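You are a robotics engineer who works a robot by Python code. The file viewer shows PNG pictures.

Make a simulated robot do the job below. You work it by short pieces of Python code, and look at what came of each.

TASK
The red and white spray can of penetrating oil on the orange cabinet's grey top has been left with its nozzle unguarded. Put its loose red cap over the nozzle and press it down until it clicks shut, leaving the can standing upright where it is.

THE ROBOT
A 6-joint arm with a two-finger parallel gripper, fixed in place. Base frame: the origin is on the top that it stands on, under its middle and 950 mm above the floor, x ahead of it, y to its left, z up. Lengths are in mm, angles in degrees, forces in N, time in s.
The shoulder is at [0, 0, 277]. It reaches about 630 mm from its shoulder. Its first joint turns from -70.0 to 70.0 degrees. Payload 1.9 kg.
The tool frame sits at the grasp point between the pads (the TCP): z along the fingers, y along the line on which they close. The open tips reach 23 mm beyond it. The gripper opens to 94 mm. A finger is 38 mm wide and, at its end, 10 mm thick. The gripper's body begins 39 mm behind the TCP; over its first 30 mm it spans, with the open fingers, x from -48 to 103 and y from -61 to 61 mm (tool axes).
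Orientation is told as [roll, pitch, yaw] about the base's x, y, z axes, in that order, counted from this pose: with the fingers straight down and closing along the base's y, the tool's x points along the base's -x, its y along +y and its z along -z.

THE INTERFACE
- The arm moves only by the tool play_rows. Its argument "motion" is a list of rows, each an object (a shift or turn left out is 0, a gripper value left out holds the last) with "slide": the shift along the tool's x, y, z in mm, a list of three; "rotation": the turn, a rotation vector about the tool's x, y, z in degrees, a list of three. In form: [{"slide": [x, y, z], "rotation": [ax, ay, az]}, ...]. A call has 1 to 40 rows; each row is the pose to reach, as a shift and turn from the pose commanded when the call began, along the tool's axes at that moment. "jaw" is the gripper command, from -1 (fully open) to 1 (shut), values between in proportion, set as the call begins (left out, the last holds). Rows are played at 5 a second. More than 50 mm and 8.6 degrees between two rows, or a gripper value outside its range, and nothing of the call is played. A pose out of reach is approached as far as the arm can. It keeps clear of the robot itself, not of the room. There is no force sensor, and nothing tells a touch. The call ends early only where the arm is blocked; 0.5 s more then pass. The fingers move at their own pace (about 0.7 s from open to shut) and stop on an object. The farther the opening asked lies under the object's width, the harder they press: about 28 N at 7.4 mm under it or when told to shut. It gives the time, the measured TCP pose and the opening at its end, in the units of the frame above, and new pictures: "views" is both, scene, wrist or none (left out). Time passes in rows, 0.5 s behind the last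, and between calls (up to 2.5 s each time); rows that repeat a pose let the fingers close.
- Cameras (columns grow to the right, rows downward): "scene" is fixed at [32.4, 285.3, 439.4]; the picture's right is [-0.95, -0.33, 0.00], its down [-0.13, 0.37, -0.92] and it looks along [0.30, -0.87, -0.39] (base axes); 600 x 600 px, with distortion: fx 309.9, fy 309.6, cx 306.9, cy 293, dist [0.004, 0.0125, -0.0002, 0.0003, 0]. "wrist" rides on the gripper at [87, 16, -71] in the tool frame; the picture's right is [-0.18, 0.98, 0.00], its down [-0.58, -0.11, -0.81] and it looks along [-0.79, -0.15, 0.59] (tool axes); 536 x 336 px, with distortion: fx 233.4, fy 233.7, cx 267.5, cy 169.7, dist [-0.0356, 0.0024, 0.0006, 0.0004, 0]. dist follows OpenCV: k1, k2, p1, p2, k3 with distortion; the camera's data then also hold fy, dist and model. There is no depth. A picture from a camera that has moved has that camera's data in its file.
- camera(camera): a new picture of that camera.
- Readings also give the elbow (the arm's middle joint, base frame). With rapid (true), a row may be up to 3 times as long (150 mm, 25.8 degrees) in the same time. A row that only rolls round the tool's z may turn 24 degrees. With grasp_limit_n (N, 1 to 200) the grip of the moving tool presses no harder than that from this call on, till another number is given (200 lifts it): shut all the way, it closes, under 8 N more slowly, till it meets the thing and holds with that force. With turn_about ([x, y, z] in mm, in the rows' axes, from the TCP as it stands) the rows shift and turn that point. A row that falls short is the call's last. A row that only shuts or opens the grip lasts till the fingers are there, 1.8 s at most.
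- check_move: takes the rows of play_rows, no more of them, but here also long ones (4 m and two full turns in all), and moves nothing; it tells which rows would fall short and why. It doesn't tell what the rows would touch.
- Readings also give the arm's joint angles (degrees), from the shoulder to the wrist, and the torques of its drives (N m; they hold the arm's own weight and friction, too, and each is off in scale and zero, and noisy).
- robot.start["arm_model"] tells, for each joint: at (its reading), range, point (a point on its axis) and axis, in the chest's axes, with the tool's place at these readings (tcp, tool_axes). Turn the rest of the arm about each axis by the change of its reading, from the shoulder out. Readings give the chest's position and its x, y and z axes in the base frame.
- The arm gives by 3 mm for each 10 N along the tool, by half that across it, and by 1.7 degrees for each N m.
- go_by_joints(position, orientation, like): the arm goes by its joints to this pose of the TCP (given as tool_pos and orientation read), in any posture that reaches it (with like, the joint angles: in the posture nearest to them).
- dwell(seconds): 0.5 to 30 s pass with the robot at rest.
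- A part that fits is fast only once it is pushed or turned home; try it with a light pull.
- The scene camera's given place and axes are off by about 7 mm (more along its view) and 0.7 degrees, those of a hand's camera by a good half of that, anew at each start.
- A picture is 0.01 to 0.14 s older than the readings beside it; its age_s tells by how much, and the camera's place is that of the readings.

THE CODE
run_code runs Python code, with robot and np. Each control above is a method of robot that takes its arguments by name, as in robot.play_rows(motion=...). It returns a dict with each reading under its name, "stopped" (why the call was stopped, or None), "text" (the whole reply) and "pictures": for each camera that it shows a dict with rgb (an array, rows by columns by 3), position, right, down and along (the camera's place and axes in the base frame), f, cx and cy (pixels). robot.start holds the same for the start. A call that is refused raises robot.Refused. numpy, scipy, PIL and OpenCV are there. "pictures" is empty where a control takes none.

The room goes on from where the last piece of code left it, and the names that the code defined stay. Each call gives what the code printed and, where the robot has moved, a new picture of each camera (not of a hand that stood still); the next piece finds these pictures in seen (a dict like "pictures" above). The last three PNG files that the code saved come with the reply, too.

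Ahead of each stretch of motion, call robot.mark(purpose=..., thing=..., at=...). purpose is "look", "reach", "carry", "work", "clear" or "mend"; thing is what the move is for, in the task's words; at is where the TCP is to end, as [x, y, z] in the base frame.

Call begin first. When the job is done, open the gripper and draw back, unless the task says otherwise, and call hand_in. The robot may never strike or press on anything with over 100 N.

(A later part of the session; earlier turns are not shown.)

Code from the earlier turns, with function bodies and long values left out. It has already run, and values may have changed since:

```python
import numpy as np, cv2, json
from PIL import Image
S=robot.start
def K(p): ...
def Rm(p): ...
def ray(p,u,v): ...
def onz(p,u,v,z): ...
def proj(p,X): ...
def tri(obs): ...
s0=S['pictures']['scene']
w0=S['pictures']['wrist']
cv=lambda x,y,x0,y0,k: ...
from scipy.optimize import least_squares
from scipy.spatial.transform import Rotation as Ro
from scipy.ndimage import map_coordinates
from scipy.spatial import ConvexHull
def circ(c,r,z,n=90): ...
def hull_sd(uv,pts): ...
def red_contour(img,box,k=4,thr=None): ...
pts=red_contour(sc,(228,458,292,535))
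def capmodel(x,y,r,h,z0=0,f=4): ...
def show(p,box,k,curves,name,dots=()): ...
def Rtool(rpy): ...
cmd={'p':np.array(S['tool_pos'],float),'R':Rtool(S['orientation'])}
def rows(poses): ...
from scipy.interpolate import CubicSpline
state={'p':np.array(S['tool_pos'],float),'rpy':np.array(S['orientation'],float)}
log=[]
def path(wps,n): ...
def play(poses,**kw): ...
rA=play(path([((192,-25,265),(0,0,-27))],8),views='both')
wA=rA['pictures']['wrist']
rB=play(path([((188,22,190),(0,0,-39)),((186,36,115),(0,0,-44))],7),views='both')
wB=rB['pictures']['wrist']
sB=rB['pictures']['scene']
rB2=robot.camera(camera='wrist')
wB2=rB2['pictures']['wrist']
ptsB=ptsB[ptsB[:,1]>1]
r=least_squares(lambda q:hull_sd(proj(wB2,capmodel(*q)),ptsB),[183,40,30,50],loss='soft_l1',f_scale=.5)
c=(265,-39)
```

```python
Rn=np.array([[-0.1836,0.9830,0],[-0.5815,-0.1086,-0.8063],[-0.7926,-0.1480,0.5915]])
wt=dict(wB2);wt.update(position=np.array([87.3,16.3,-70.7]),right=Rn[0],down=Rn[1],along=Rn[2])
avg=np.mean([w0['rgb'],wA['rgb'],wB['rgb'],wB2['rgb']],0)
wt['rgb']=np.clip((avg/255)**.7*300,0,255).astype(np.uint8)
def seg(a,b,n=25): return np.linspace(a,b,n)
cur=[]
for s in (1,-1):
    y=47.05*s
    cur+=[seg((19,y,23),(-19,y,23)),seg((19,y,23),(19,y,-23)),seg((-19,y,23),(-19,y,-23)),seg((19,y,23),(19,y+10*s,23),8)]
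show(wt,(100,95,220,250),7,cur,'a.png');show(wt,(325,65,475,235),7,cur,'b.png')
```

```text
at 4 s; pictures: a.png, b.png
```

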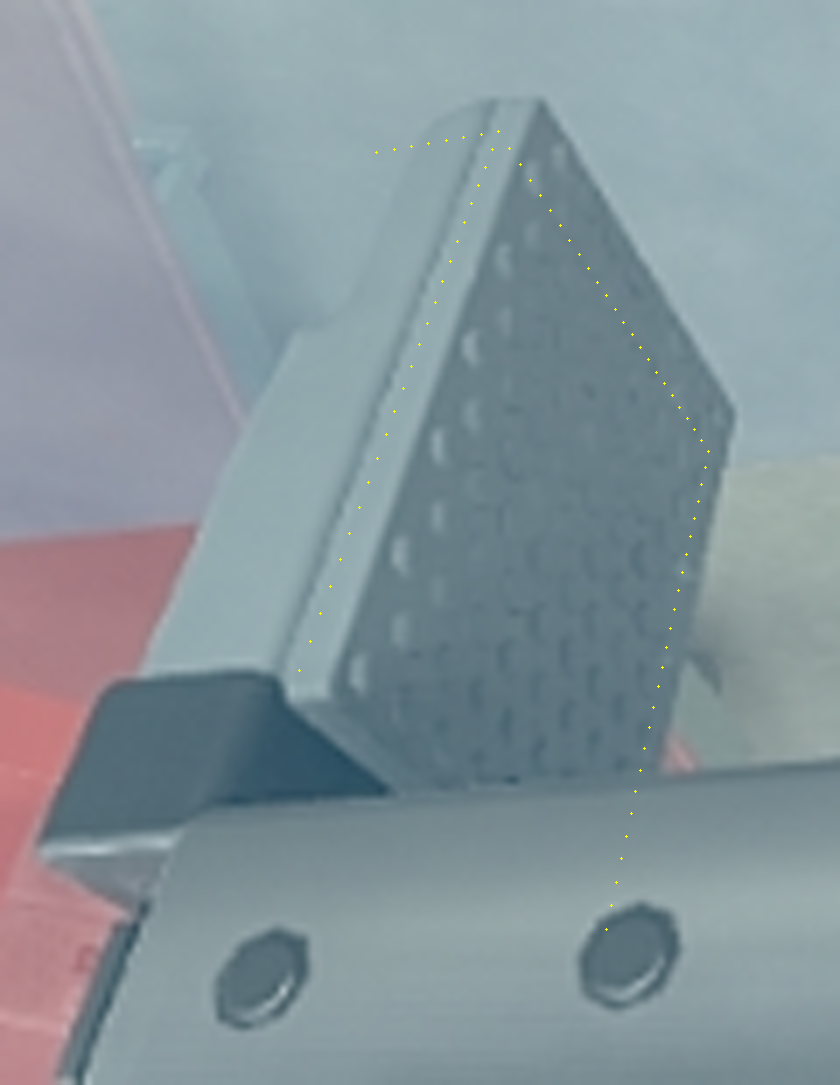

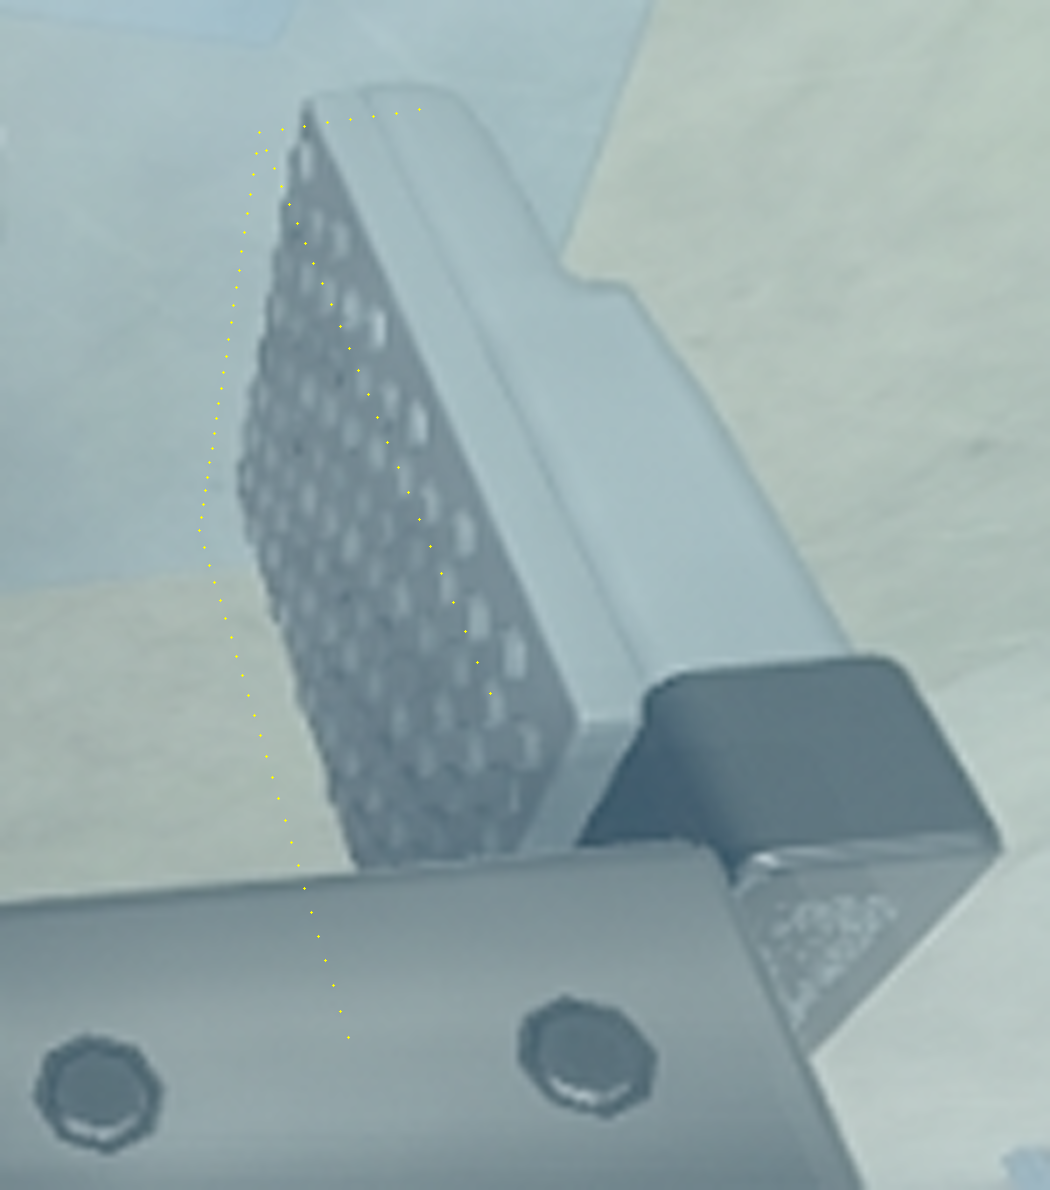

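```python
import time
from scipy.ndimage import gaussian_filter
# nominal mount (tool frame)
pn=np.array([87.3,16.3,-70.7]); U,_,Vt=np.linalg.svd(Rn); Rn=U@Vt
def fproj(p,o,R,X):
    Xc=(np.atleast_2d(X)-o)@R.T; x=Xc[:,0]/Xc[:,2];y=Xc[:,1]/Xc[:,2];k1,k2,p1,p2,k3=p['dist'];r2=x*x+y*y;f=1+k1*r2+k2*r2*r2
    return np.c_[p['f']*(x*f+2*p1*x*y+p2*(r2+2*x*x))+p['cx'],p['fy']*(y*f+p1*(r2+2*y*y)+2*p2*x*y)+p['cy']]
rv=lambda v:Ro.from_rotvec(v,degrees=True).as_matrix()
views={'s':s0,'w0':w0,'wA':wA,'wB':wB2}
reads={'w0':S,'wA':rA,'wB':rB}
P={};PR={}
def par(n,v,sig=None):
    P[n]=np.atleast_1d(np.array(v,float))
    if sig is not None: PR[n]=(P[n].copy(),np.array(sig,float))
par('sp',[0,0,0],6);par('sr',[0,0,0],.6);par('wp',[0,0,0],3);par('wr',[0,0,0],.4)
for v in reads: par(v+'p',[0,0,0],.45);par(v+'r',[0,0,0],.12)
par('can',[264,-42]);par('R',31.5);par('zs',122);par('zt',158);par('cap',[185,34]);par('capr',31.2);par('caph',47);par('capf',4,1)
par('e1',[45,243]);par('e2',[-45,-281]);par('lab',[140,185,12,48]);par('hole',[190,7,152],[30,1,10])
par('pad',[19,47.05,23,-23],[.5,.3,.5,3]);par('scr',[25,22,45,-47],[10,10,10,10]);par('z0',0,.3)
def toolpose(P,v):
    w=views[v];Rt1=Rm(w).T@Rn;p1=w['position']-Rt1@pn
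    Rt2=Rtool(reads[v]['orientation']);p2=np.array(reads[v]['tool_pos'])
    Rt=Ro.from_matrix([Rt1,Rt2]).mean().as_matrix()
    return (p1+p2)/2+P[v+'p'],rv(P[v+'r'])@Rt
_tp={}
def tpose(P,v):
    if v not in _tp: _tp[v]=toolpose({v+'p':np.zeros(3),v+'r':np.zeros(3)},v)
    return _tp[v][0]+P[v+'p'],rv(P[v+'r'])@_tp[v][1]
def cam(P,v):
    if v[0]=='s': return s0['position']+P['sp'],rv(P['sr'])@Rs0
    o=pn+P['wp'];R=rv(P['wr'])@Rn
    if v=='t': return o,R
    p,Rt=tpose(P,v);return p+Rt@o,R@Rt.T
Rs0=Rm(s0);views['t']=wt
def oncan(P,th,z,r=None):
    r=P['R'][0] if r is None else r;th=np.radians(th);return np.array([P['can'][0]+r*np.cos(th),P['can'][1]+r*np.sin(th),z])
feat={
 'a':lambda P:oncan(P,P['lab'][0],P['lab'][2]),'b':lambda P:oncan(P,P['lab'][0],P['lab'][3]),
 'c':lambda P:oncan(P,P['lab'][1],P['lab'][2]),'d':lambda P:oncan(P,P['lab'][1],P['lab'][3]),
 'noz':lambda P:np.r_[P['can'],P['zt']],'hole':lambda P:oncan(P,P['hole'][0],P['hole'][2],P['hole'][1])}
for s,n in((-1,'L'),(1,'R')):
    feat[n+'1']=lambda P,s=s:P['pad'][:3]*[1,s,1];feat[n+'2']=lambda P,s=s:P['pad'][:3]*[-1,s,1];feat[n+'3']=lambda P,s=s:P['pad'][[0,1,3]]*[1,s,1]
    feat[n+'si']=lambda P,s=s:P['scr'][[0,1,3]]*[1,s,1];feat[n+'so']=lambda P,s=s:P['scr'][[0,2,3]]*[1,s,1]
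obs=[]
def addo(v,box,k,d,sig=.4):
    for n,(x,y) in d.items(): obs.append((v,n,np.array(cv(x,y,box[0],box[1],k)),sig))
addo('t',(100,95),7,dict(L1=(541,99),L2=(737,412),L3=(329,700),Lso=(262,978),Lsi=(630,955)))
addo('t',(325,65),7,dict(R1=(307,100),R2=(238,485),R3=(579,722),Rsi=(98,1094),Rso=(587,1056)))
addo('s',(190,350),6,dict(a=(319,607),b=(310,489),noz=(241,87)))
addo('wA',(250,5),9,dict(a=(415,161),b=(439,293),c=(240,235),d=(243,347),noz=(441,1018),hole=(372,965)))
addo('wB',(200,0),6,dict(a=(491,767),b=(498,953),c=(364,852),d=(361,1008)))
addo('w0',(330,0),9,dict(hole=(557,414)));addo('w0',(330,0),9,dict(noz=(590,478)),.8)
# screws in scene view B
for n in('Rso','Rsi','Lsi','Lso'):
    feat['B'+n]=lambda P,n=n:(lambda p,R:p+R@feat[n](P))(*tpose(P,'wB'))
addo('s',(170,330),5,dict(BRso=(254,556),BRsi=(336,526),BLsi=(523,457),BLso=(597,429)))
# curves
def tangent(o,c,r,side):
    d=o[:2]-c;D=np.linalg.norm(d);a=np.arctan2(d[1],d[0])+side*np.arccos(r/D);return c+r*np.array([np.cos(a),np.sin(a)])
def c_side(side,z0,z1,c='can',r='R'):
    return lambda P,o,t:np.c_[np.tile(tangent(o,P[c],P[r][0],side),(len(t),1)),z0+(z1-z0)*t]
def c_arc(zf,a0,a1,c='can',rf=lambda P:P['R'][0]):
    def f(P,o,t):
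        d=o[:2]-P[c];a=np.arctan2(d[1],d[0])+np.radians(a0+(a1-a0)*t);r=rf(P)
        return np.c_[P[c][0]+r*np.cos(a),P[c][1]+r*np.sin(a),np.full(len(t),zf(P))]
    return f
def c_line(e,s0_,s1_):
    def f(P,o,t):
        a=np.radians(P[e][0]);d=np.array([np.cos(a),np.sin(a)]);n=np.array([d[1],-d[0]])
        return np.c_[P[e][1]*n+np.outer(s0_+(s1_-s0_)*t,d),np.full(len(t),P['z0'][0])]
    return f
curves=[]
edges=[]
def residuals(P,detail=False):
    C={v:cam(P,v) for v in views};res=[];lab=[]
    for n,(m,s) in PR.items(): res.append((P[n]-m)/s);lab.append('pr'+n)
    for v,n,uv,sig in obs: res.append((fproj(views[v],*C[v],feat[n](P))[0]-uv)/sig);lab.append(v+n)
    for v,name,f,t,uv,nn,sig in edges:
        res.append(((fproj(views[v],*C[v],f(P,C[v][0],t))-uv)*nn).sum(1)/sig);lab.append(v+name)
    for name,fn in extra: res.append(fn(P,C));lab.append(name)
    return (res,lab) if detail else np.concatenate(res)
extra=[]
def solve():
    names=list(P);sz=np.cumsum([0]+[len(P[n]) for n in names])
    un=lambda x:{n:x[sz[i]:sz[i+1]] for i,n in enumerate(names)}
    r=least_squares(lambda x:residuals(un(x)),np.concatenate([P[n] for n in names]),loss='soft_l1',f_scale=1.5,max_nfev=30,x_scale='jac')
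    P.update(un(r.x));cov=np.linalg.pinv(r.jac.T@r.jac);return un(np.sqrt(np.diag(cov)))
def report(sd):
    for n in P: print(n,P[n].round(2),'+-',sd[n].round(2))
def capres(v,pts,sig):
    return lambda P,C:hull_sd(fproj(views[v],*C[v],capmodel(*P['cap'],P['capr'][0],P['caph'][0],f=P['capf'][0])),pts)/sig
t0=time.time();sd=solve();report(sd);print(time.time()-t0)
res,lab=residuals(P,True)
print([(l,x.round(1).tolist()) for l,x in zip(lab,res) if not l.startswith('pr')])
```

```text
code9:87: RuntimeWarning: invalid value encountered in sqrt
  P.update(un(r.x));cov=np.linalg.pinv(r.jac.T@r.jac);return un(np.sqrt(np.diag(cov)))
sp [-0.85 -5.14 -4.81] +- [2.03 2.43 2.98]
sr [-0.43 -0.1   0.22] +- [0.29 0.26 0.3 ]
wp [-1.13 -2.39 -1.8 ] +- [0.65 0.28 0.79]
wr [0.22 0.33 0.1 ] +- [0.18 0.14 0.07]
w0p [-0.05 -0.07 -0.06] +- [0.43 0.44 0.44]
w0r [-0.03  0.02  0.  ] +- [0.12 0.11 0.12]
wAp [0.19 0.17 0.06] +- [0.41 0.43 0.43]
wAr [-0.01 -0.01  0.03] +- [0.11 0.1  0.12]
wBp [-0.13 -0.07  0.02] +- [0.42 0.44 0.44]
wBr [ 0.02 -0.01 -0.04] +- [0.12 0.11 0.12]
can [263.07 -45.83] +- [1.01 0.85]
R [31.04] +- [1.07]
zs [134.83] +- [nan]
zt [159.55] +- [1.38]
cap [278.28 -15.68] +- [0. 0.]
capr [14.24] +- [nan]
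caph [73.34] +- [0.]
capf [4.] +- [1.]
e1 [ 33.08 271.44] +- [nan  0.]
e2 [-142.95 -290.02] +- [ 0. nan]
lab [135.48 185.52  16.5   55.42] +- [0.95 1.85 1.68 1.35]
hole [211.73   8.14 154.29] +- [5.44 0.67 1.42]
pad [ 18.16  47.2   23.11 -27.51] +- [0.2  0.28 0.5  0.62]
scr [ 24.94  21.6   39.44 -46.66] +- [0.66 0.21 0.36 0.74]
z0 [0.] +- [0.3]
2.2632508277893066
[('tL1', [0.1, 0.2]), ('tL2', [-0.3, -0.2]), ('tL3', [-0.2, -1.1]), ('tLso', [0.3, 0.4]), ('tLsi', [-0.1, 0.3]), ('tR1', [-0.6, -0.6]), ('tR2', [0.5, 0.9]), ('tR3', [-0.1, 0.8]), ('tRsi', [-0.1, -0.3]), ('tRso', [0.3, -0.3]), ('sa', [0.3, -1.2]), ('sb', [-0.6, 1.5]), ('snoz', [0.4, -0.2]), ('wAa', [0.6, 0.9]), ('wAb', [-0.5, -0.4]), ('wAc', [-0.6, -2.8]), ('wAd', [-0.3, 2.1]), ('wAnoz', [0.7, -0.2]), ('wAhole', [0.5, 0.1]), ('wBa', [-0.2, 1.7]), ('wBb', [-0.0, -0.5]), ('wBc', [0.6, -8.0]), ('wBd', [-0.6, 0.8]), ('w0hole', [-0.2, -0.1]), ('w0noz', [-0.0, -0.2]), ('sBRso', [-0.1, 0.6]), ('sBRsi', [0.5, -0.1]), ('sBLsi', [0.3, -0.5]), ('sBLso', [-1.0, 0.1])]
at 4 s; pictures: none, as the robot has not moved
```

```python
obs=[o for o in obs if o[1]!='c']
par('zs',123,20);par('cap',[185,33],30);par('capr',31.2,10);par('caph',47,20)
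o,R=cam(P,'s')
def camp(v):
    o,R=cam(P,v);d=dict(views[v]);d.update(position=o,right=R[0],down=R[1],along=R[2]);return d
sp=camp('s');A=onz(sp,157.5,459,0)[:2];B=onz(sp,160,599,0)[:2];Cc=onz(sp,360,386,0)[:2]
def mk(a,b):
    d=(b-a)/np.linalg.norm(b-a);n=np.array([d[1],-d[0]]);return [np.degrees(np.arctan2(d[1],d[0])),a@n],a@d
e,s1=mk(A,Cc);par('e1',e,[10,50]);e,s2=mk(A,B);par('e2',e,[10,50]);print(P['e1'],P['e2'],s1,s2)
def find(v,f,n,w=2.5,sign=None,mask=None,ming=4,chan=None):
    t=np.linspace(0,1,n);o,R=cam(P,v);p=views[v]
    uv=fproj(p,o,R,f(P,o,t));u2=fproj(p,o,R,f(P,o,t+1e-4));tg=u2-uv;tg/=np.linalg.norm(tg,axis=1)[:,None];nn=np.c_[tg[:,1],-tg[:,0]]
    H,W=p['rgb'].shape[:2];ok=(uv[:,0]>w+2)&(uv[:,0]<W-w-3)&(uv[:,1]>w+1)&(uv[:,1]<H-w-3)
    if mask is not None: ok&=mask(uv)
    img=p['rgb'].astype(float)
    if chan is not None: img=(img@np.array(chan,float))[...,None]
    ss=np.arange(-w-.5,w+.51,.1);T=[];UV=[];NN=[]
    sm=[gaussian_filter(img[...,c],.5) for c in range(img.shape[2])]
    from scipy.ndimage import spline_filter
    sm=[spline_filter(x) for x in sm]
    for i in np.where(ok)[0]:
        pr=0
        for a in(-.7,0,.7):
            q=uv[i]+np.outer(ss,nn[i])+a*tg[i]
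            pr=pr+np.stack([map_coordinates(x,[q[:,1],q[:,0]],order=3,prefilter=False) for x in sm],1)/3
        g=pr[10:]-pr[:-10];g=np.linalg.norm(g,axis=1) if sign is None else sign*g.mean(1)
        j=g.argmax()
        if 0<j<len(g)-1 and g[j]>ming: T.append(t[i]);UV.append(uv[i]+ss[j+5]*nn[i]);NN.append(nn[i])
    return np.array(T),np.array(UV).reshape(-1,2),np.array(NN).reshape(-1,2)
gm=np.zeros((336,536),np.uint8)
cv2.fillPoly(gm,[np.array([(80,336),(100,215),(135,140),(160,103),(182,103),(210,152),(201,198),(368,184),(353,135),(364,72),(395,70),(425,100),(474,180),(460,260),(495,336)])],1)
def free(uv): 
    i=np.clip(uv.round().astype(int),0,[535,335]);return gm[i[:,1],i[:,0]]==0
def rng(*iv): return lambda uv:free(uv)&np.any([(uv[:,0]>a)&(uv[:,0]<b) for a,b in iv],0)
def rngs(*iv): return lambda uv:np.any([(uv[:,0]>a)&(uv[:,0]<b) for a,b in iv],0)
spec=[('s','e1',c_line('e1',s1+8,s1+380),30,dict(mask=rngs((160,212),(262,340)))),
('s','e2',c_line('e2',s2+8,s2+180),15,{}),
('w0','e1',c_line('e1',s1+130,s1+190),10,dict(mask=rng((325,341)))),('w0','e2',c_line('e2',s2+30,s2+140),12,dict(mask=rng((416,470)))),
('wA','e1',c_line('e1',s1+8,s1+450),35,dict(mask=rng((90,262),(327,362)))),('wA','e2',c_line('e2',s2+8,s2+180),15,dict(mask=free)),
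('wB','e1',c_line('e1',s1+8,s1+500),40,dict(mask=rng((5,125),(210,250),(322,355)))),('wB','e2',c_line('e2',s2+8,s2+280),25,dict(mask=free))]
for v in('s','w0','wA','wB'):
    m=None if v=='s' else free
    spec+=[(v,'l',c_side(1,22,115),14,dict(mask=m)),(v,'r',c_side(-1,22,115),14,dict(mask=m))]
    if v!='wB': spec+=[(v,'top',c_arc(lambda P:P['zs'][0],-65,65),18,dict(sign=None,w=2))]
def refind(w=None):
    edges.clear()
    for v,name,f,n,kw in spec:
        kw=dict(kw);sig=kw.pop('sig',.45)
        if w: kw['w']=w
        t,uv,nn=find(v,f,n,**kw)
        if len(t): edges.append((v,name,f,t,uv,nn,sig))
def plotv(v,box,k,name,cur=None):
    show(camp(v),box,k,cur if cur is not None else [circ(P['can'],P['R'][0],0),circ(P['can'],P['R'][0],P['zs'][0]),circ(P['can'],8,P['zt'][0],30)],name,dots=[u for e in edges if e[0]==v for u in e[4]])
refind(3)
plotv('s',(190,350,300,540),6,'a.png');plotv('wA',(250,5,345,135),9,'b.png');plotv('w0',(325,0,440,80),9,'c.png')
```

```text
[-134.33256592 -248.63716846] [134.275283   279.41157551] -273.45159391850837 -241.92020839192966
at 4 s; pictures: a.png, b.png, c.png
```

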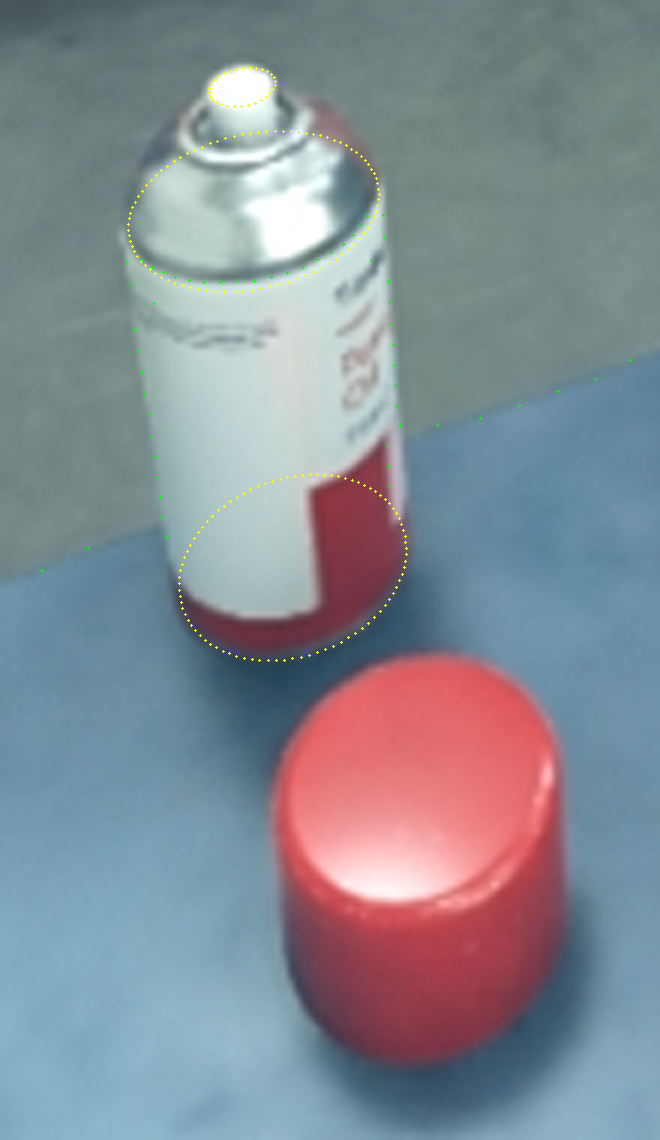

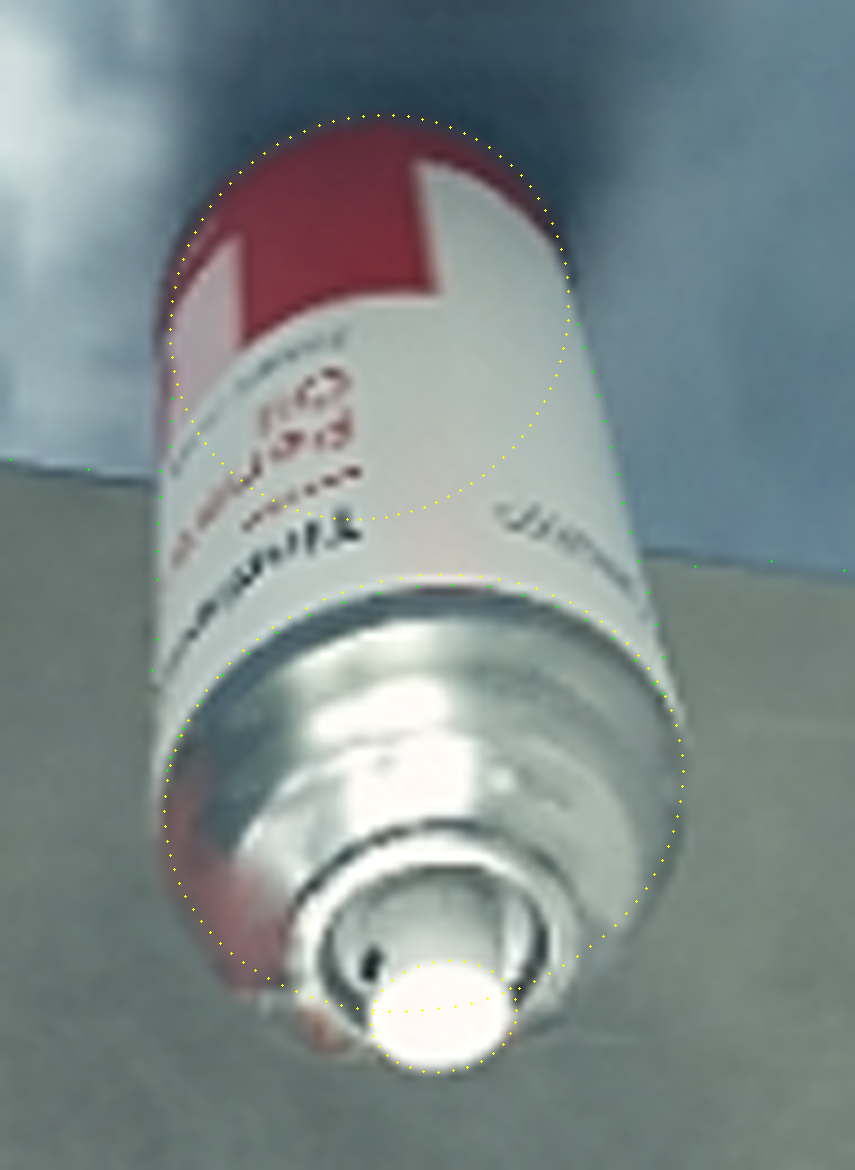

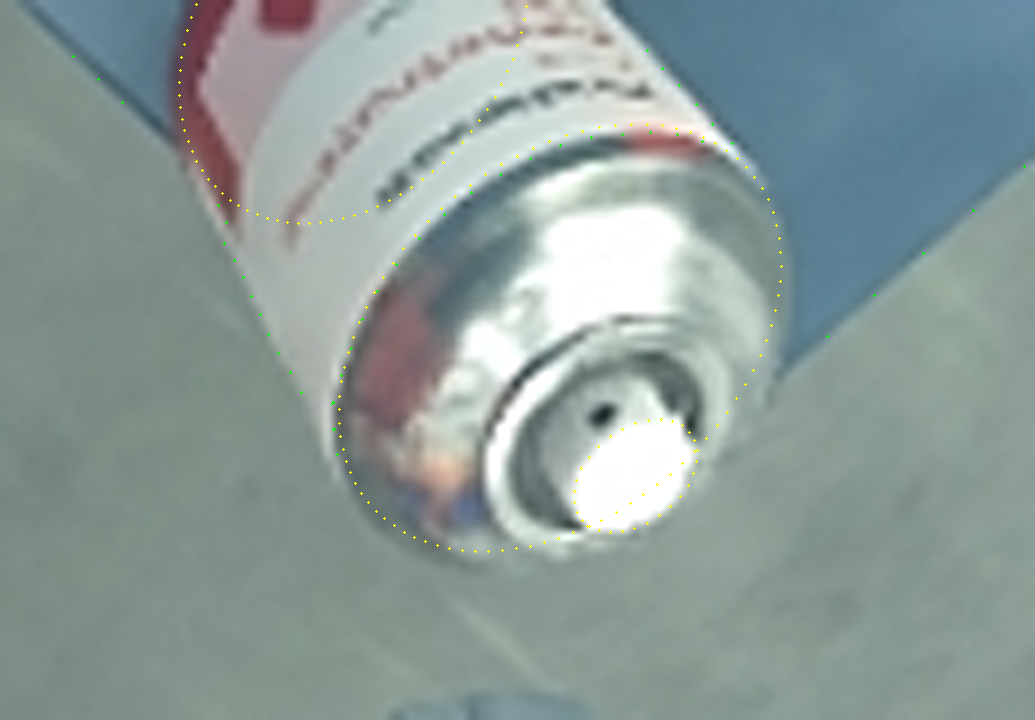

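```python
from scipy.ndimage import spline_filter
def hullpts(v,X,n=60,w=3,mask=None,chan=(1,-.5,-.5),ming=3):
    o,R=cam(P,v);p=views[v];uv=fproj(p,o,R,X);h=ConvexHull(uv);poly=uv[np.r_[h.vertices,h.vertices[0]]]
    d=np.r_[0,np.cumsum(np.linalg.norm(np.diff(poly,axis=0),axis=1))];s=np.linspace(0,d[-1],n,endpoint=False)
    at=lambda s:np.c_[np.interp(s%d[-1],d,poly[:,0]),np.interp(s%d[-1],d,poly[:,1])]
    q=at(s);tg=at(s+1)-at(s-1);tg/=np.linalg.norm(tg,axis=1)[:,None];nn=np.c_[tg[:,1],-tg[:,0]]
    img=spline_filter(gaussian_filter(p['rgb'].astype(float)@np.array(chan),.5));H,W=img.shape
    ok=(q[:,1]>w+1)&(q[:,1]<H-w-2)
    if mask is not None: ok&=mask(q)
    ss=np.arange(-w-.5,w+.51,.1);out=[]
    for i in np.where(ok)[0]:
        pr=sum(map_coordinates(img,(q[i]+np.outer(ss,nn[i])+a*tg[i]).T[::-1],order=3,prefilter=False) for a in(-.7,0,.7))/3
        g=pr[:-10]-pr[10:];j=g.argmax()
        if 0<j<len(g)-1 and g[j]>ming: out.append(q[i]+ss[j+5]*nn[i])
    return np.array(out)
capX=lambda:capmodel(*P['cap'],P['capr'][0],P['caph'][0],f=P['capf'][0])
extra[:]=[('caps',capres('s',pts[::20],.8)),('capB',capres('wB',ptsB[::30],.8))]
sd=solve()
for it in range(2):
    refind();cs=hullpts('s',capX(),36);cb=hullpts('wB',capX(),50)
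    extra[:]=[('caps',capres('s',cs,.5)),('capB',capres('wB',cb,.5))]
    sd=solve()
report(sd)
res,lab=residuals(P,True)
print([(l,len(x),round(x.mean(),1),round(x.std(),1)) for l,x in zip(lab,res) if not l.startswith('pr')])
show(camp('wB'),(200,0,340,205),6,[capX(),circ(P['can'],P['R'][0],0)],'a.png',dots=cb)
show(camp('s'),(190,350,300,540),6,[capX(),circ(P['can'],P['R'][0],0),circ(P['can'],P['R'][0],P['zs'][0])],'b.png',dots=cs)
```

```text
sp [-0.24 -5.48 -4.74] +- [1.44 1.52 1.83]
sr [-0.4  -0.28  0.04] +- [0.17 0.17 0.11]
wp [-0.98 -2.38 -2.15] +- [0.57 0.22 0.74]
wr [0.26 0.33 0.1 ] +- [0.15 0.11 0.07]
w0p [ 0.09 -0.02 -0.14] +- [0.41 0.42 0.44]
w0r [ 0.04  0.17 -0.06] +- [0.08 0.13 0.12]
wAp [0.13 0.44 0.19] +- [0.37 0.43 0.43]
wAr [-0.1  -0.06  0.04] +- [0.09 0.1  0.1 ]
wBp [-0.22 -0.37  0.21] +- [0.4  0.46 0.39]
wBr [-0.03 -0.   -0.01] +- [0.09 0.09 0.1 ]
can [263.06 -46.15] +- [0.62 0.52]
R [31.78] +- [0.1]
zs [126.72] +- [0.66]
zt [159.96] +- [0.78]
cap [183.55  28.51] +- [0.58 0.6 ]
capr [31.4] +- [0.18]
caph [46.76] +- [0.8]
capf [3.95] +- [0.81]
e1 [-135.19 -247.17] +- [0.15 0.91]
e2 [134.98 277.24] +- [0.24 0.83]
lab [135.48 182.87  17.03  57.08] +- [0.41 0.77 0.69 0.61]
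hole [208.2    8.09 154.99] +- [2.81 0.48 0.96]
pad [ 18.19  47.25  22.84 -27.85] +- [0.19 0.27 0.47 0.57]
scr [ 25.06  21.6   39.44 -47.05] +- [0.54 0.18 0.3  0.64]
z0 [0.09] +- [0.29]
[('tL1', 2, np.float64(0.2), np.float64(0.0)), ('tL2', 2, np.float64(-0.2), np.float64(0.1)), ('tL3', 2, np.float64(-0.6), np.float64(0.5)), ('tLso', 2, np.float64(0.3), np.float64(0.1)), ('tLsi', 2, np.float64(0.1), np.float64(0.2)), ('tR1', 2, np.float64(-0.6), np.float64(0.1)), ('tR2', 2, np.float64(0.7), np.float64(0.2)), ('tR3', 2, np.float64(0.4), np.float64(0.5)), ('tRsi', 2, np.float64(-0.2), np.float64(0.1)), ('tRso', 2, np.float64(-0.0), np.float64(0.2)), ('sa', 2, np.float64(0.0), np.float64(0.2)), ('sb', 2, np.float64(0.0), np.float64(1.0)), ('snoz', 2, np.float64(-0.4), np.float64(0.3)), ('wAa', 2, np.float64(-0.2), np.float64(0.6)), ('wAb', 2, np.float64(-0.8), np.float64(0.1)), ('wAd', 2, np.float64(0.2), np.float64(0.3)), ('wAnoz', 2, np.float64(-0.2), np.float64(0.2)), ('wAhole', 2, np.float64(-0.0), np.float64(0.2)), ('wBa', 2, np.float64(0.0), np.float64(0.2)), ('wBb', 2, np.float64(0.3), np.float64(0.2)), ('wBd', 2, np.float64(0.1), np.float64(0.3)), ('w0hole', 2, np.float64(0.2), np.float64(0.2)), ('w0noz', 2, np.float64(-0.2), np.float64(0.3)), ('sBRso', 2, np.float64(0.5), np.float64(0.7)), ('sBRsi', 2, np.float64(0.4), np.float64(0.1)), ('sBLsi', 2, np.float64(-0.3), np.float64(0.5)), ('sBLso', 2, np.float64(-0.7), np.float64(0.3)), ('se1', 19, np.float64(0.0), np.float64(1.2)), ('se2', 14, np.float64(-0.4), np.float64(1.1)), ('w0e1', 4, np.float64(-1.8), np.float64(0.0)), ('w0e2', 7, np.float64(0.1), np.float64(0.2)), ('wAe1', 23, np.float64(0.3), np.float64(0.6)), ('wAe2', 7, np.float64(0.5), np.float64(0.1)), ('wBe1', 19, np.float64(0.1), np.float64(0.8)), ('wBe2',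 6, np.float64(0.2), np.float64(0.2)), ('sl', 14, np.float64(-1.1), np.float64(2.4)), ('sr', 14, np.float64(-0.4), np.float64(0.4)), ('stop', 14, np.float64(-0.1), np.float64(0.2)), ('w0l', 13, np.float64(-0.5), np.float64(1.4)), ('w0r', 6, np.float64(-0.6), np.float64(0.2)), ('w0top', 18, np.float64(0.1), np.float64(0.3)), ('wAl', 13, np.float64(-0.6), np.float64(1.3)), ('wAr', 14, np.float64(0.7), np.float64(0.7)), ('wAtop', 18, np.float64(0.0), np.float64(0.2)), ('wBl', 8, np.float64(0.1), np.float64(2.1)), ('wBr', 8, np.float64(-0.3), np.float64(0.3)), ('caps', 36, np.float64(0.2), np.float64(0.4)), ('capB', 43, np.float64(-0.1), np.float64(0.5))]
at 4 s; pictures: a.png, b.png
```

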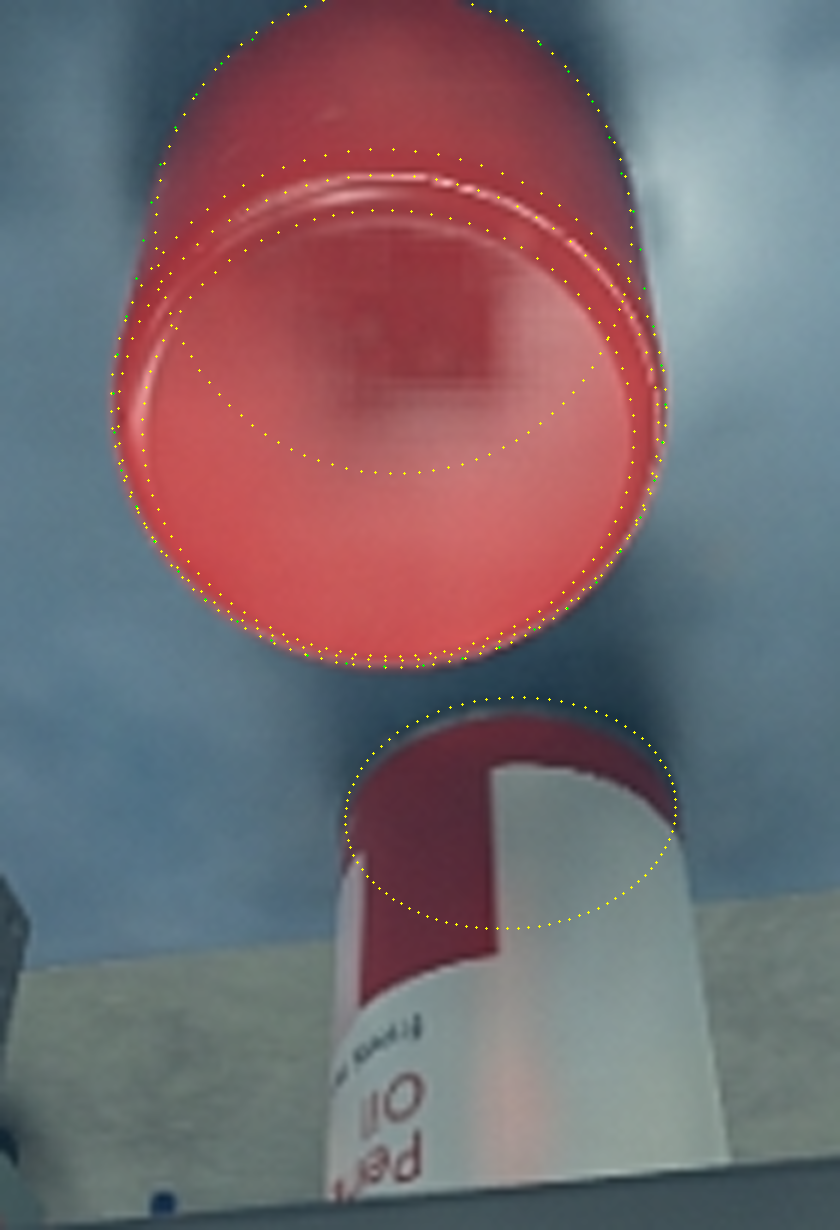

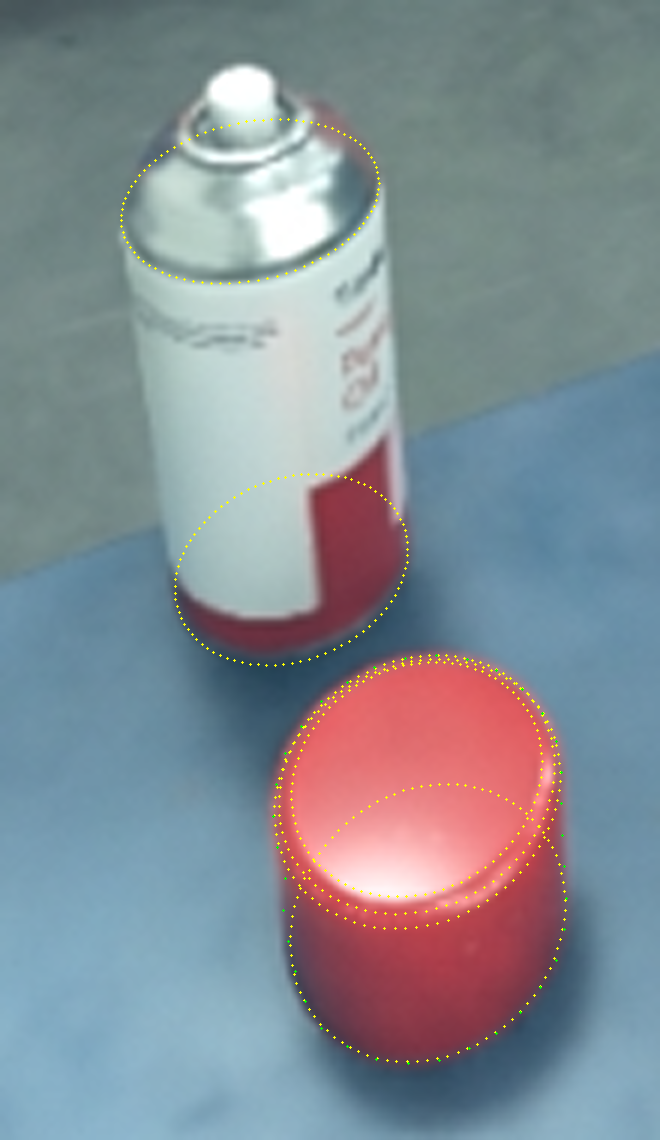

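```python
ps=path([((184.3,29.8,75),(0,0,-44)),((183.6,28.5,33),(0,0,-44))],6)
print(robot.check_move(motion=rows(ps))['text'])
robot.mark(purpose='reach',thing='red cap',at=[183.6,28.5,33])
rC=play(ps,views='both')
wC=rC['pictures']['wrist'];sC=rC['pictures']['scene']
views['wC']=wC;reads['wC']=rC;par('wCp',[0,0,0],.45);par('wCr',[0,0,0],.12)
print(tpose(P,'wC')[0])
show(camp('wC'),(150,20,400,220),5,[capX(),circ(P['can'],P['R'][0],0)],'a.png')
```

```text
every row is in reach
time_s: 5.8
tool_pos: [183.2, 27.4, 31.9]
orientation: [-0.2, -0.2, -43.7]
gripper_width: 94.1
joint angles: [-8.8, 56.7, 0.0, 142.5, 6.3, -22.1, 57.4]
joint torques: [0.25, -5.46, -0.07, 1.3, 0.03, -0.09, 0.08]
elbow: [228.4, 33.6, 395.6]
joints allow a turn about the tool's z of: [110.0, -40.0]
chest position: [0.2, -0.0, 277.1]
chest axes: [[1.0, 0.0, 0.0], [0.0, 1.0, 0.0], [0.0, 0.0, 1.0]]
stopped None cmd {'p': array([183.6,  28.5,  33. ]), 'rpy': array([  0.,   0., -44.])}
[183.21944998  27.7662932   31.98226335]
at 6 s; pictures: scene, wrist, a.png
```

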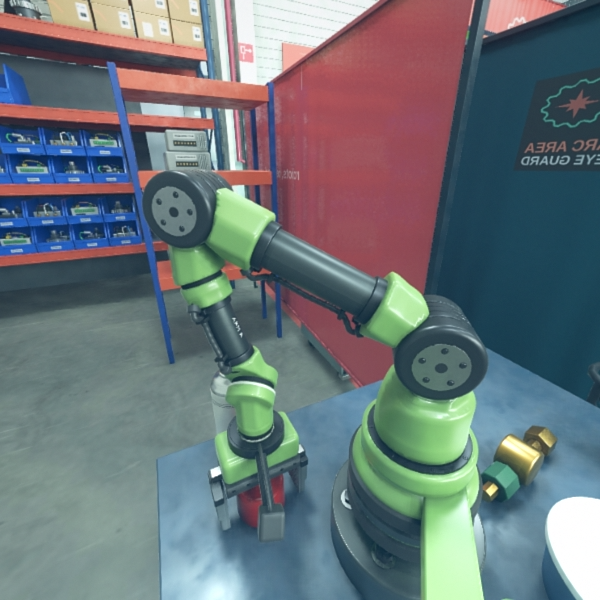

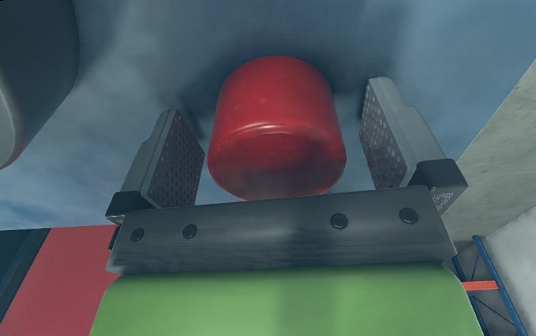

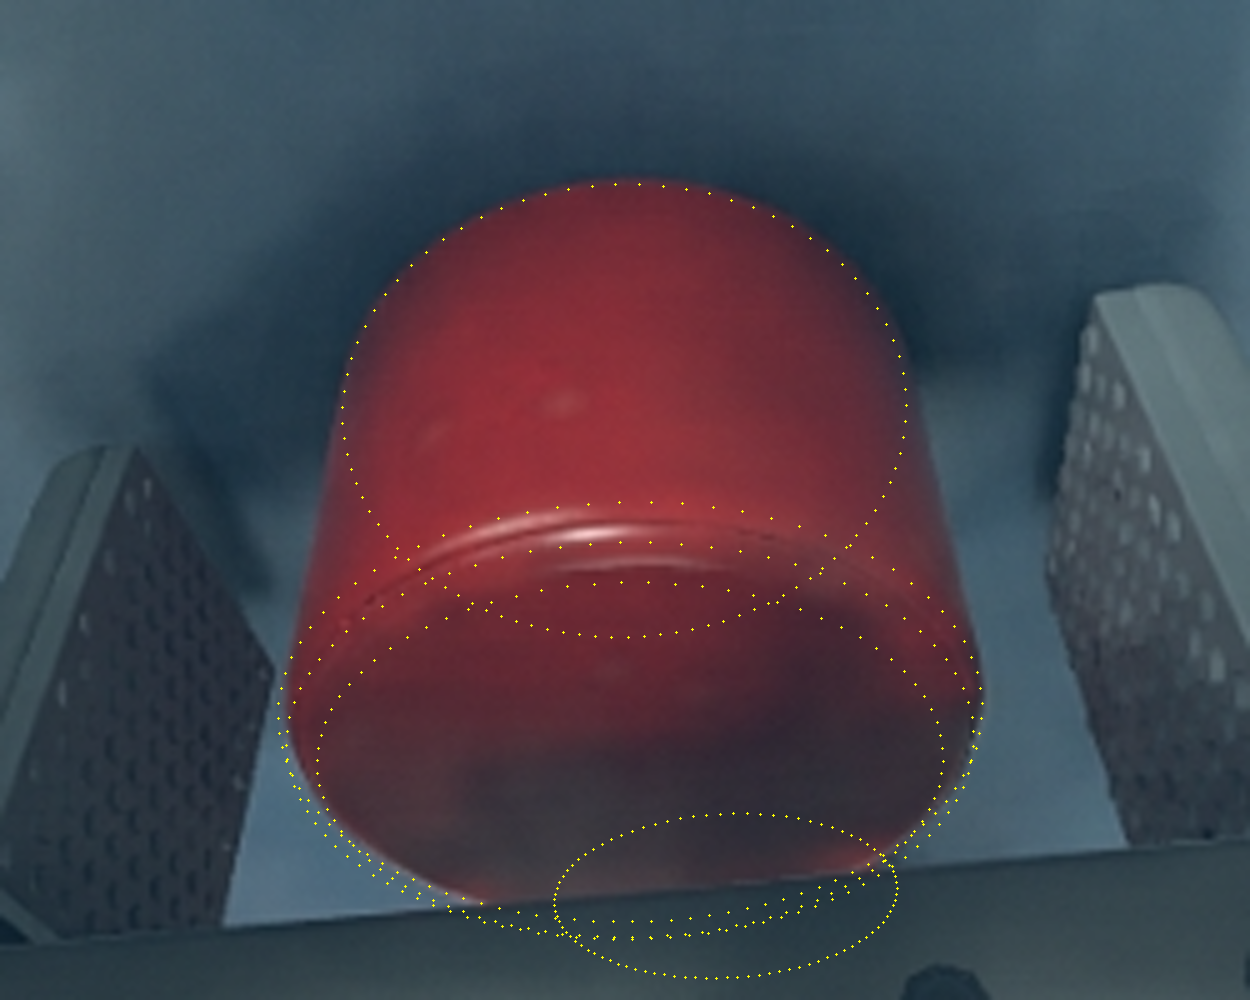

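```python
par('tap',.5,1)
def capmodel2(x,y,r,h,z0=0,f=4,tap=0):
    r2=r-tap
    return np.vstack([circ((x,y),r,z0),circ((x,y),r2,z0+h-f),circ((x,y),r2-f*.076,z0+h-f*.617),circ((x,y),r2-f*.293,z0+h-f*.293),circ((x,y),r2-f*.617,z0+h-f*.076),circ((x,y),r2-f,z0+h)])
capP=lambda P:capmodel2(*P['cap'],P['capr'][0],P['caph'][0],f=P['capf'][0],tap=P['tap'][0])
capX=lambda:capP(P)
def capres(v,pts,sig): return lambda P,C:hull_sd(fproj(views[v],*C[v],capP(P)),pts)/sig
spec+=[('wC','e1',c_line('e1',s1+8,s1+600),40,dict(mask=rng((5,110)))),('wC','e2',c_line('e2',s2+8,s2+280),25,dict(mask=free))]
for it in range(2):
    refind();cs=hullpts('s',capX(),36);cb=hullpts('wB',capX(),50);cc=hullpts('wC',capX(),60,mask=lambda q:(q[:,1]<188)&((q[:,0]>214)|(q[:,1]>165)|(q[:,1]<140)))
    extra[:]=[('caps',capres('s',cs,.5)),('capB',capres('wB',cb,.5)),('capC',capres('wC',cc,.5))]
    sd=solve()
report(sd)
p,Rt=tpose(P,'wC');print('cap bottom centre in tool',Rt.T@(np.r_[P['cap'],0]-p))
show(camp('wC'),(150,20,400,220),5,[capX()],'a.png',dots=cc)
rD=play([(state['p'],state['rpy'])],jaw=1,views='both')
wD=rD['pictures']['wrist']
views['wD']=wD;reads['wD']=rD;par('wDp',[0,0,0],.45);par('wDr',[0,0,0],.12)
d=camp('wC');d['rgb']=wD['rgb']
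show(d,(150,20,400,220),5,[capX()],'b.png')
```

```text
sp [-0.22 -4.35 -3.97] +- [1.45 1.46 1.72]
sr [-0.41 -0.37 -0.02] +- [0.16 0.17 0.11]
wp [-0.66 -2.37 -2.66] +- [0.59 0.22 0.66]
wr [0.27 0.31 0.09] +- [0.13 0.11 0.07]
w0p [ 0.12 -0.05 -0.13] +- [0.41 0.42 0.44]
w0r [ 0.02  0.17 -0.07] +- [0.08 0.13 0.12]
wAp [0.18 0.49 0.17] +- [0.36 0.41 0.42]
wAr [-0.1  -0.03  0.02] +- [0.09 0.09 0.1 ]
wBp [-0.16 -0.13 -0.05] +- [0.31 0.34 0.34]
wBr [-0.03  0.05 -0.08] +- [0.09 0.09 0.1 ]
can [263.01 -46.  ] +- [0.54 0.48]
R [31.83] +- [0.1]
zs [126.95] +- [0.64]
zt [160.25] +- [0.77]
cap [184.   28.1] +- [0.45 0.47]
capr [32.12] +- [0.16]
caph [45.54] +- [0.65]
capf [4.48] +- [0.89]
e1 [-135.21 -247.14] +- [0.15 0.84]
e2 [134.88 277.93] +- [0.23 0.75]
lab [135.4  182.81  17.02  57.13] +- [0.41 0.78 0.69 0.61]
hole [208.28   8.1  155.22] +- [2.8  0.48 0.95]
pad [ 18.26  47.41  22.65 -28.23] +- [0.19 0.28 0.49 0.52]
scr [ 25.25  21.64  39.52 -47.52] +- [0.55 0.18 0.3  0.58]
z0 [-0.17] +- [0.28]
wCp [-0.14 -0.22  0.49] +- [0.33 0.32 0.38]
wCr [ 0.01 -0.16  0.09] +- [0.09 0.12 0.12]
tap [0.42] +- [0.13]
cap bottom centre in tool [-0.12353609  1.05535696 32.47156161]
time_s: 6.8
tool_pos: [183.1, 27.4, 31.8]
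orientation: [-0.2, -0.2, -43.8]
gripper_width: 65.2
joint angles: [-8.8, 56.7, 0.0, 142.5, 6.4, -22.2, 57.4]
joint torques: [0.25, -5.21, -0.12, 1.17, -0.05, 0.02, 0.03]
elbow: [228.4, 33.6, 395.6]
joints allow a turn about the tool's z of: [110.0, -40.0]
chest position: [0.2, -0.0, 277.1]
chest axes: [[1.0, 0.0, 0.0], [0.0, 1.0, 0.0], [0.0, 0.0, 1.0]]
stopped None cmd {'p': array([183.6,  28.5,  33. ]), 'rpy': array([  0.,   0., -44.])}
at 7 s; pictures: scene, wrist, a.png, b.png
```

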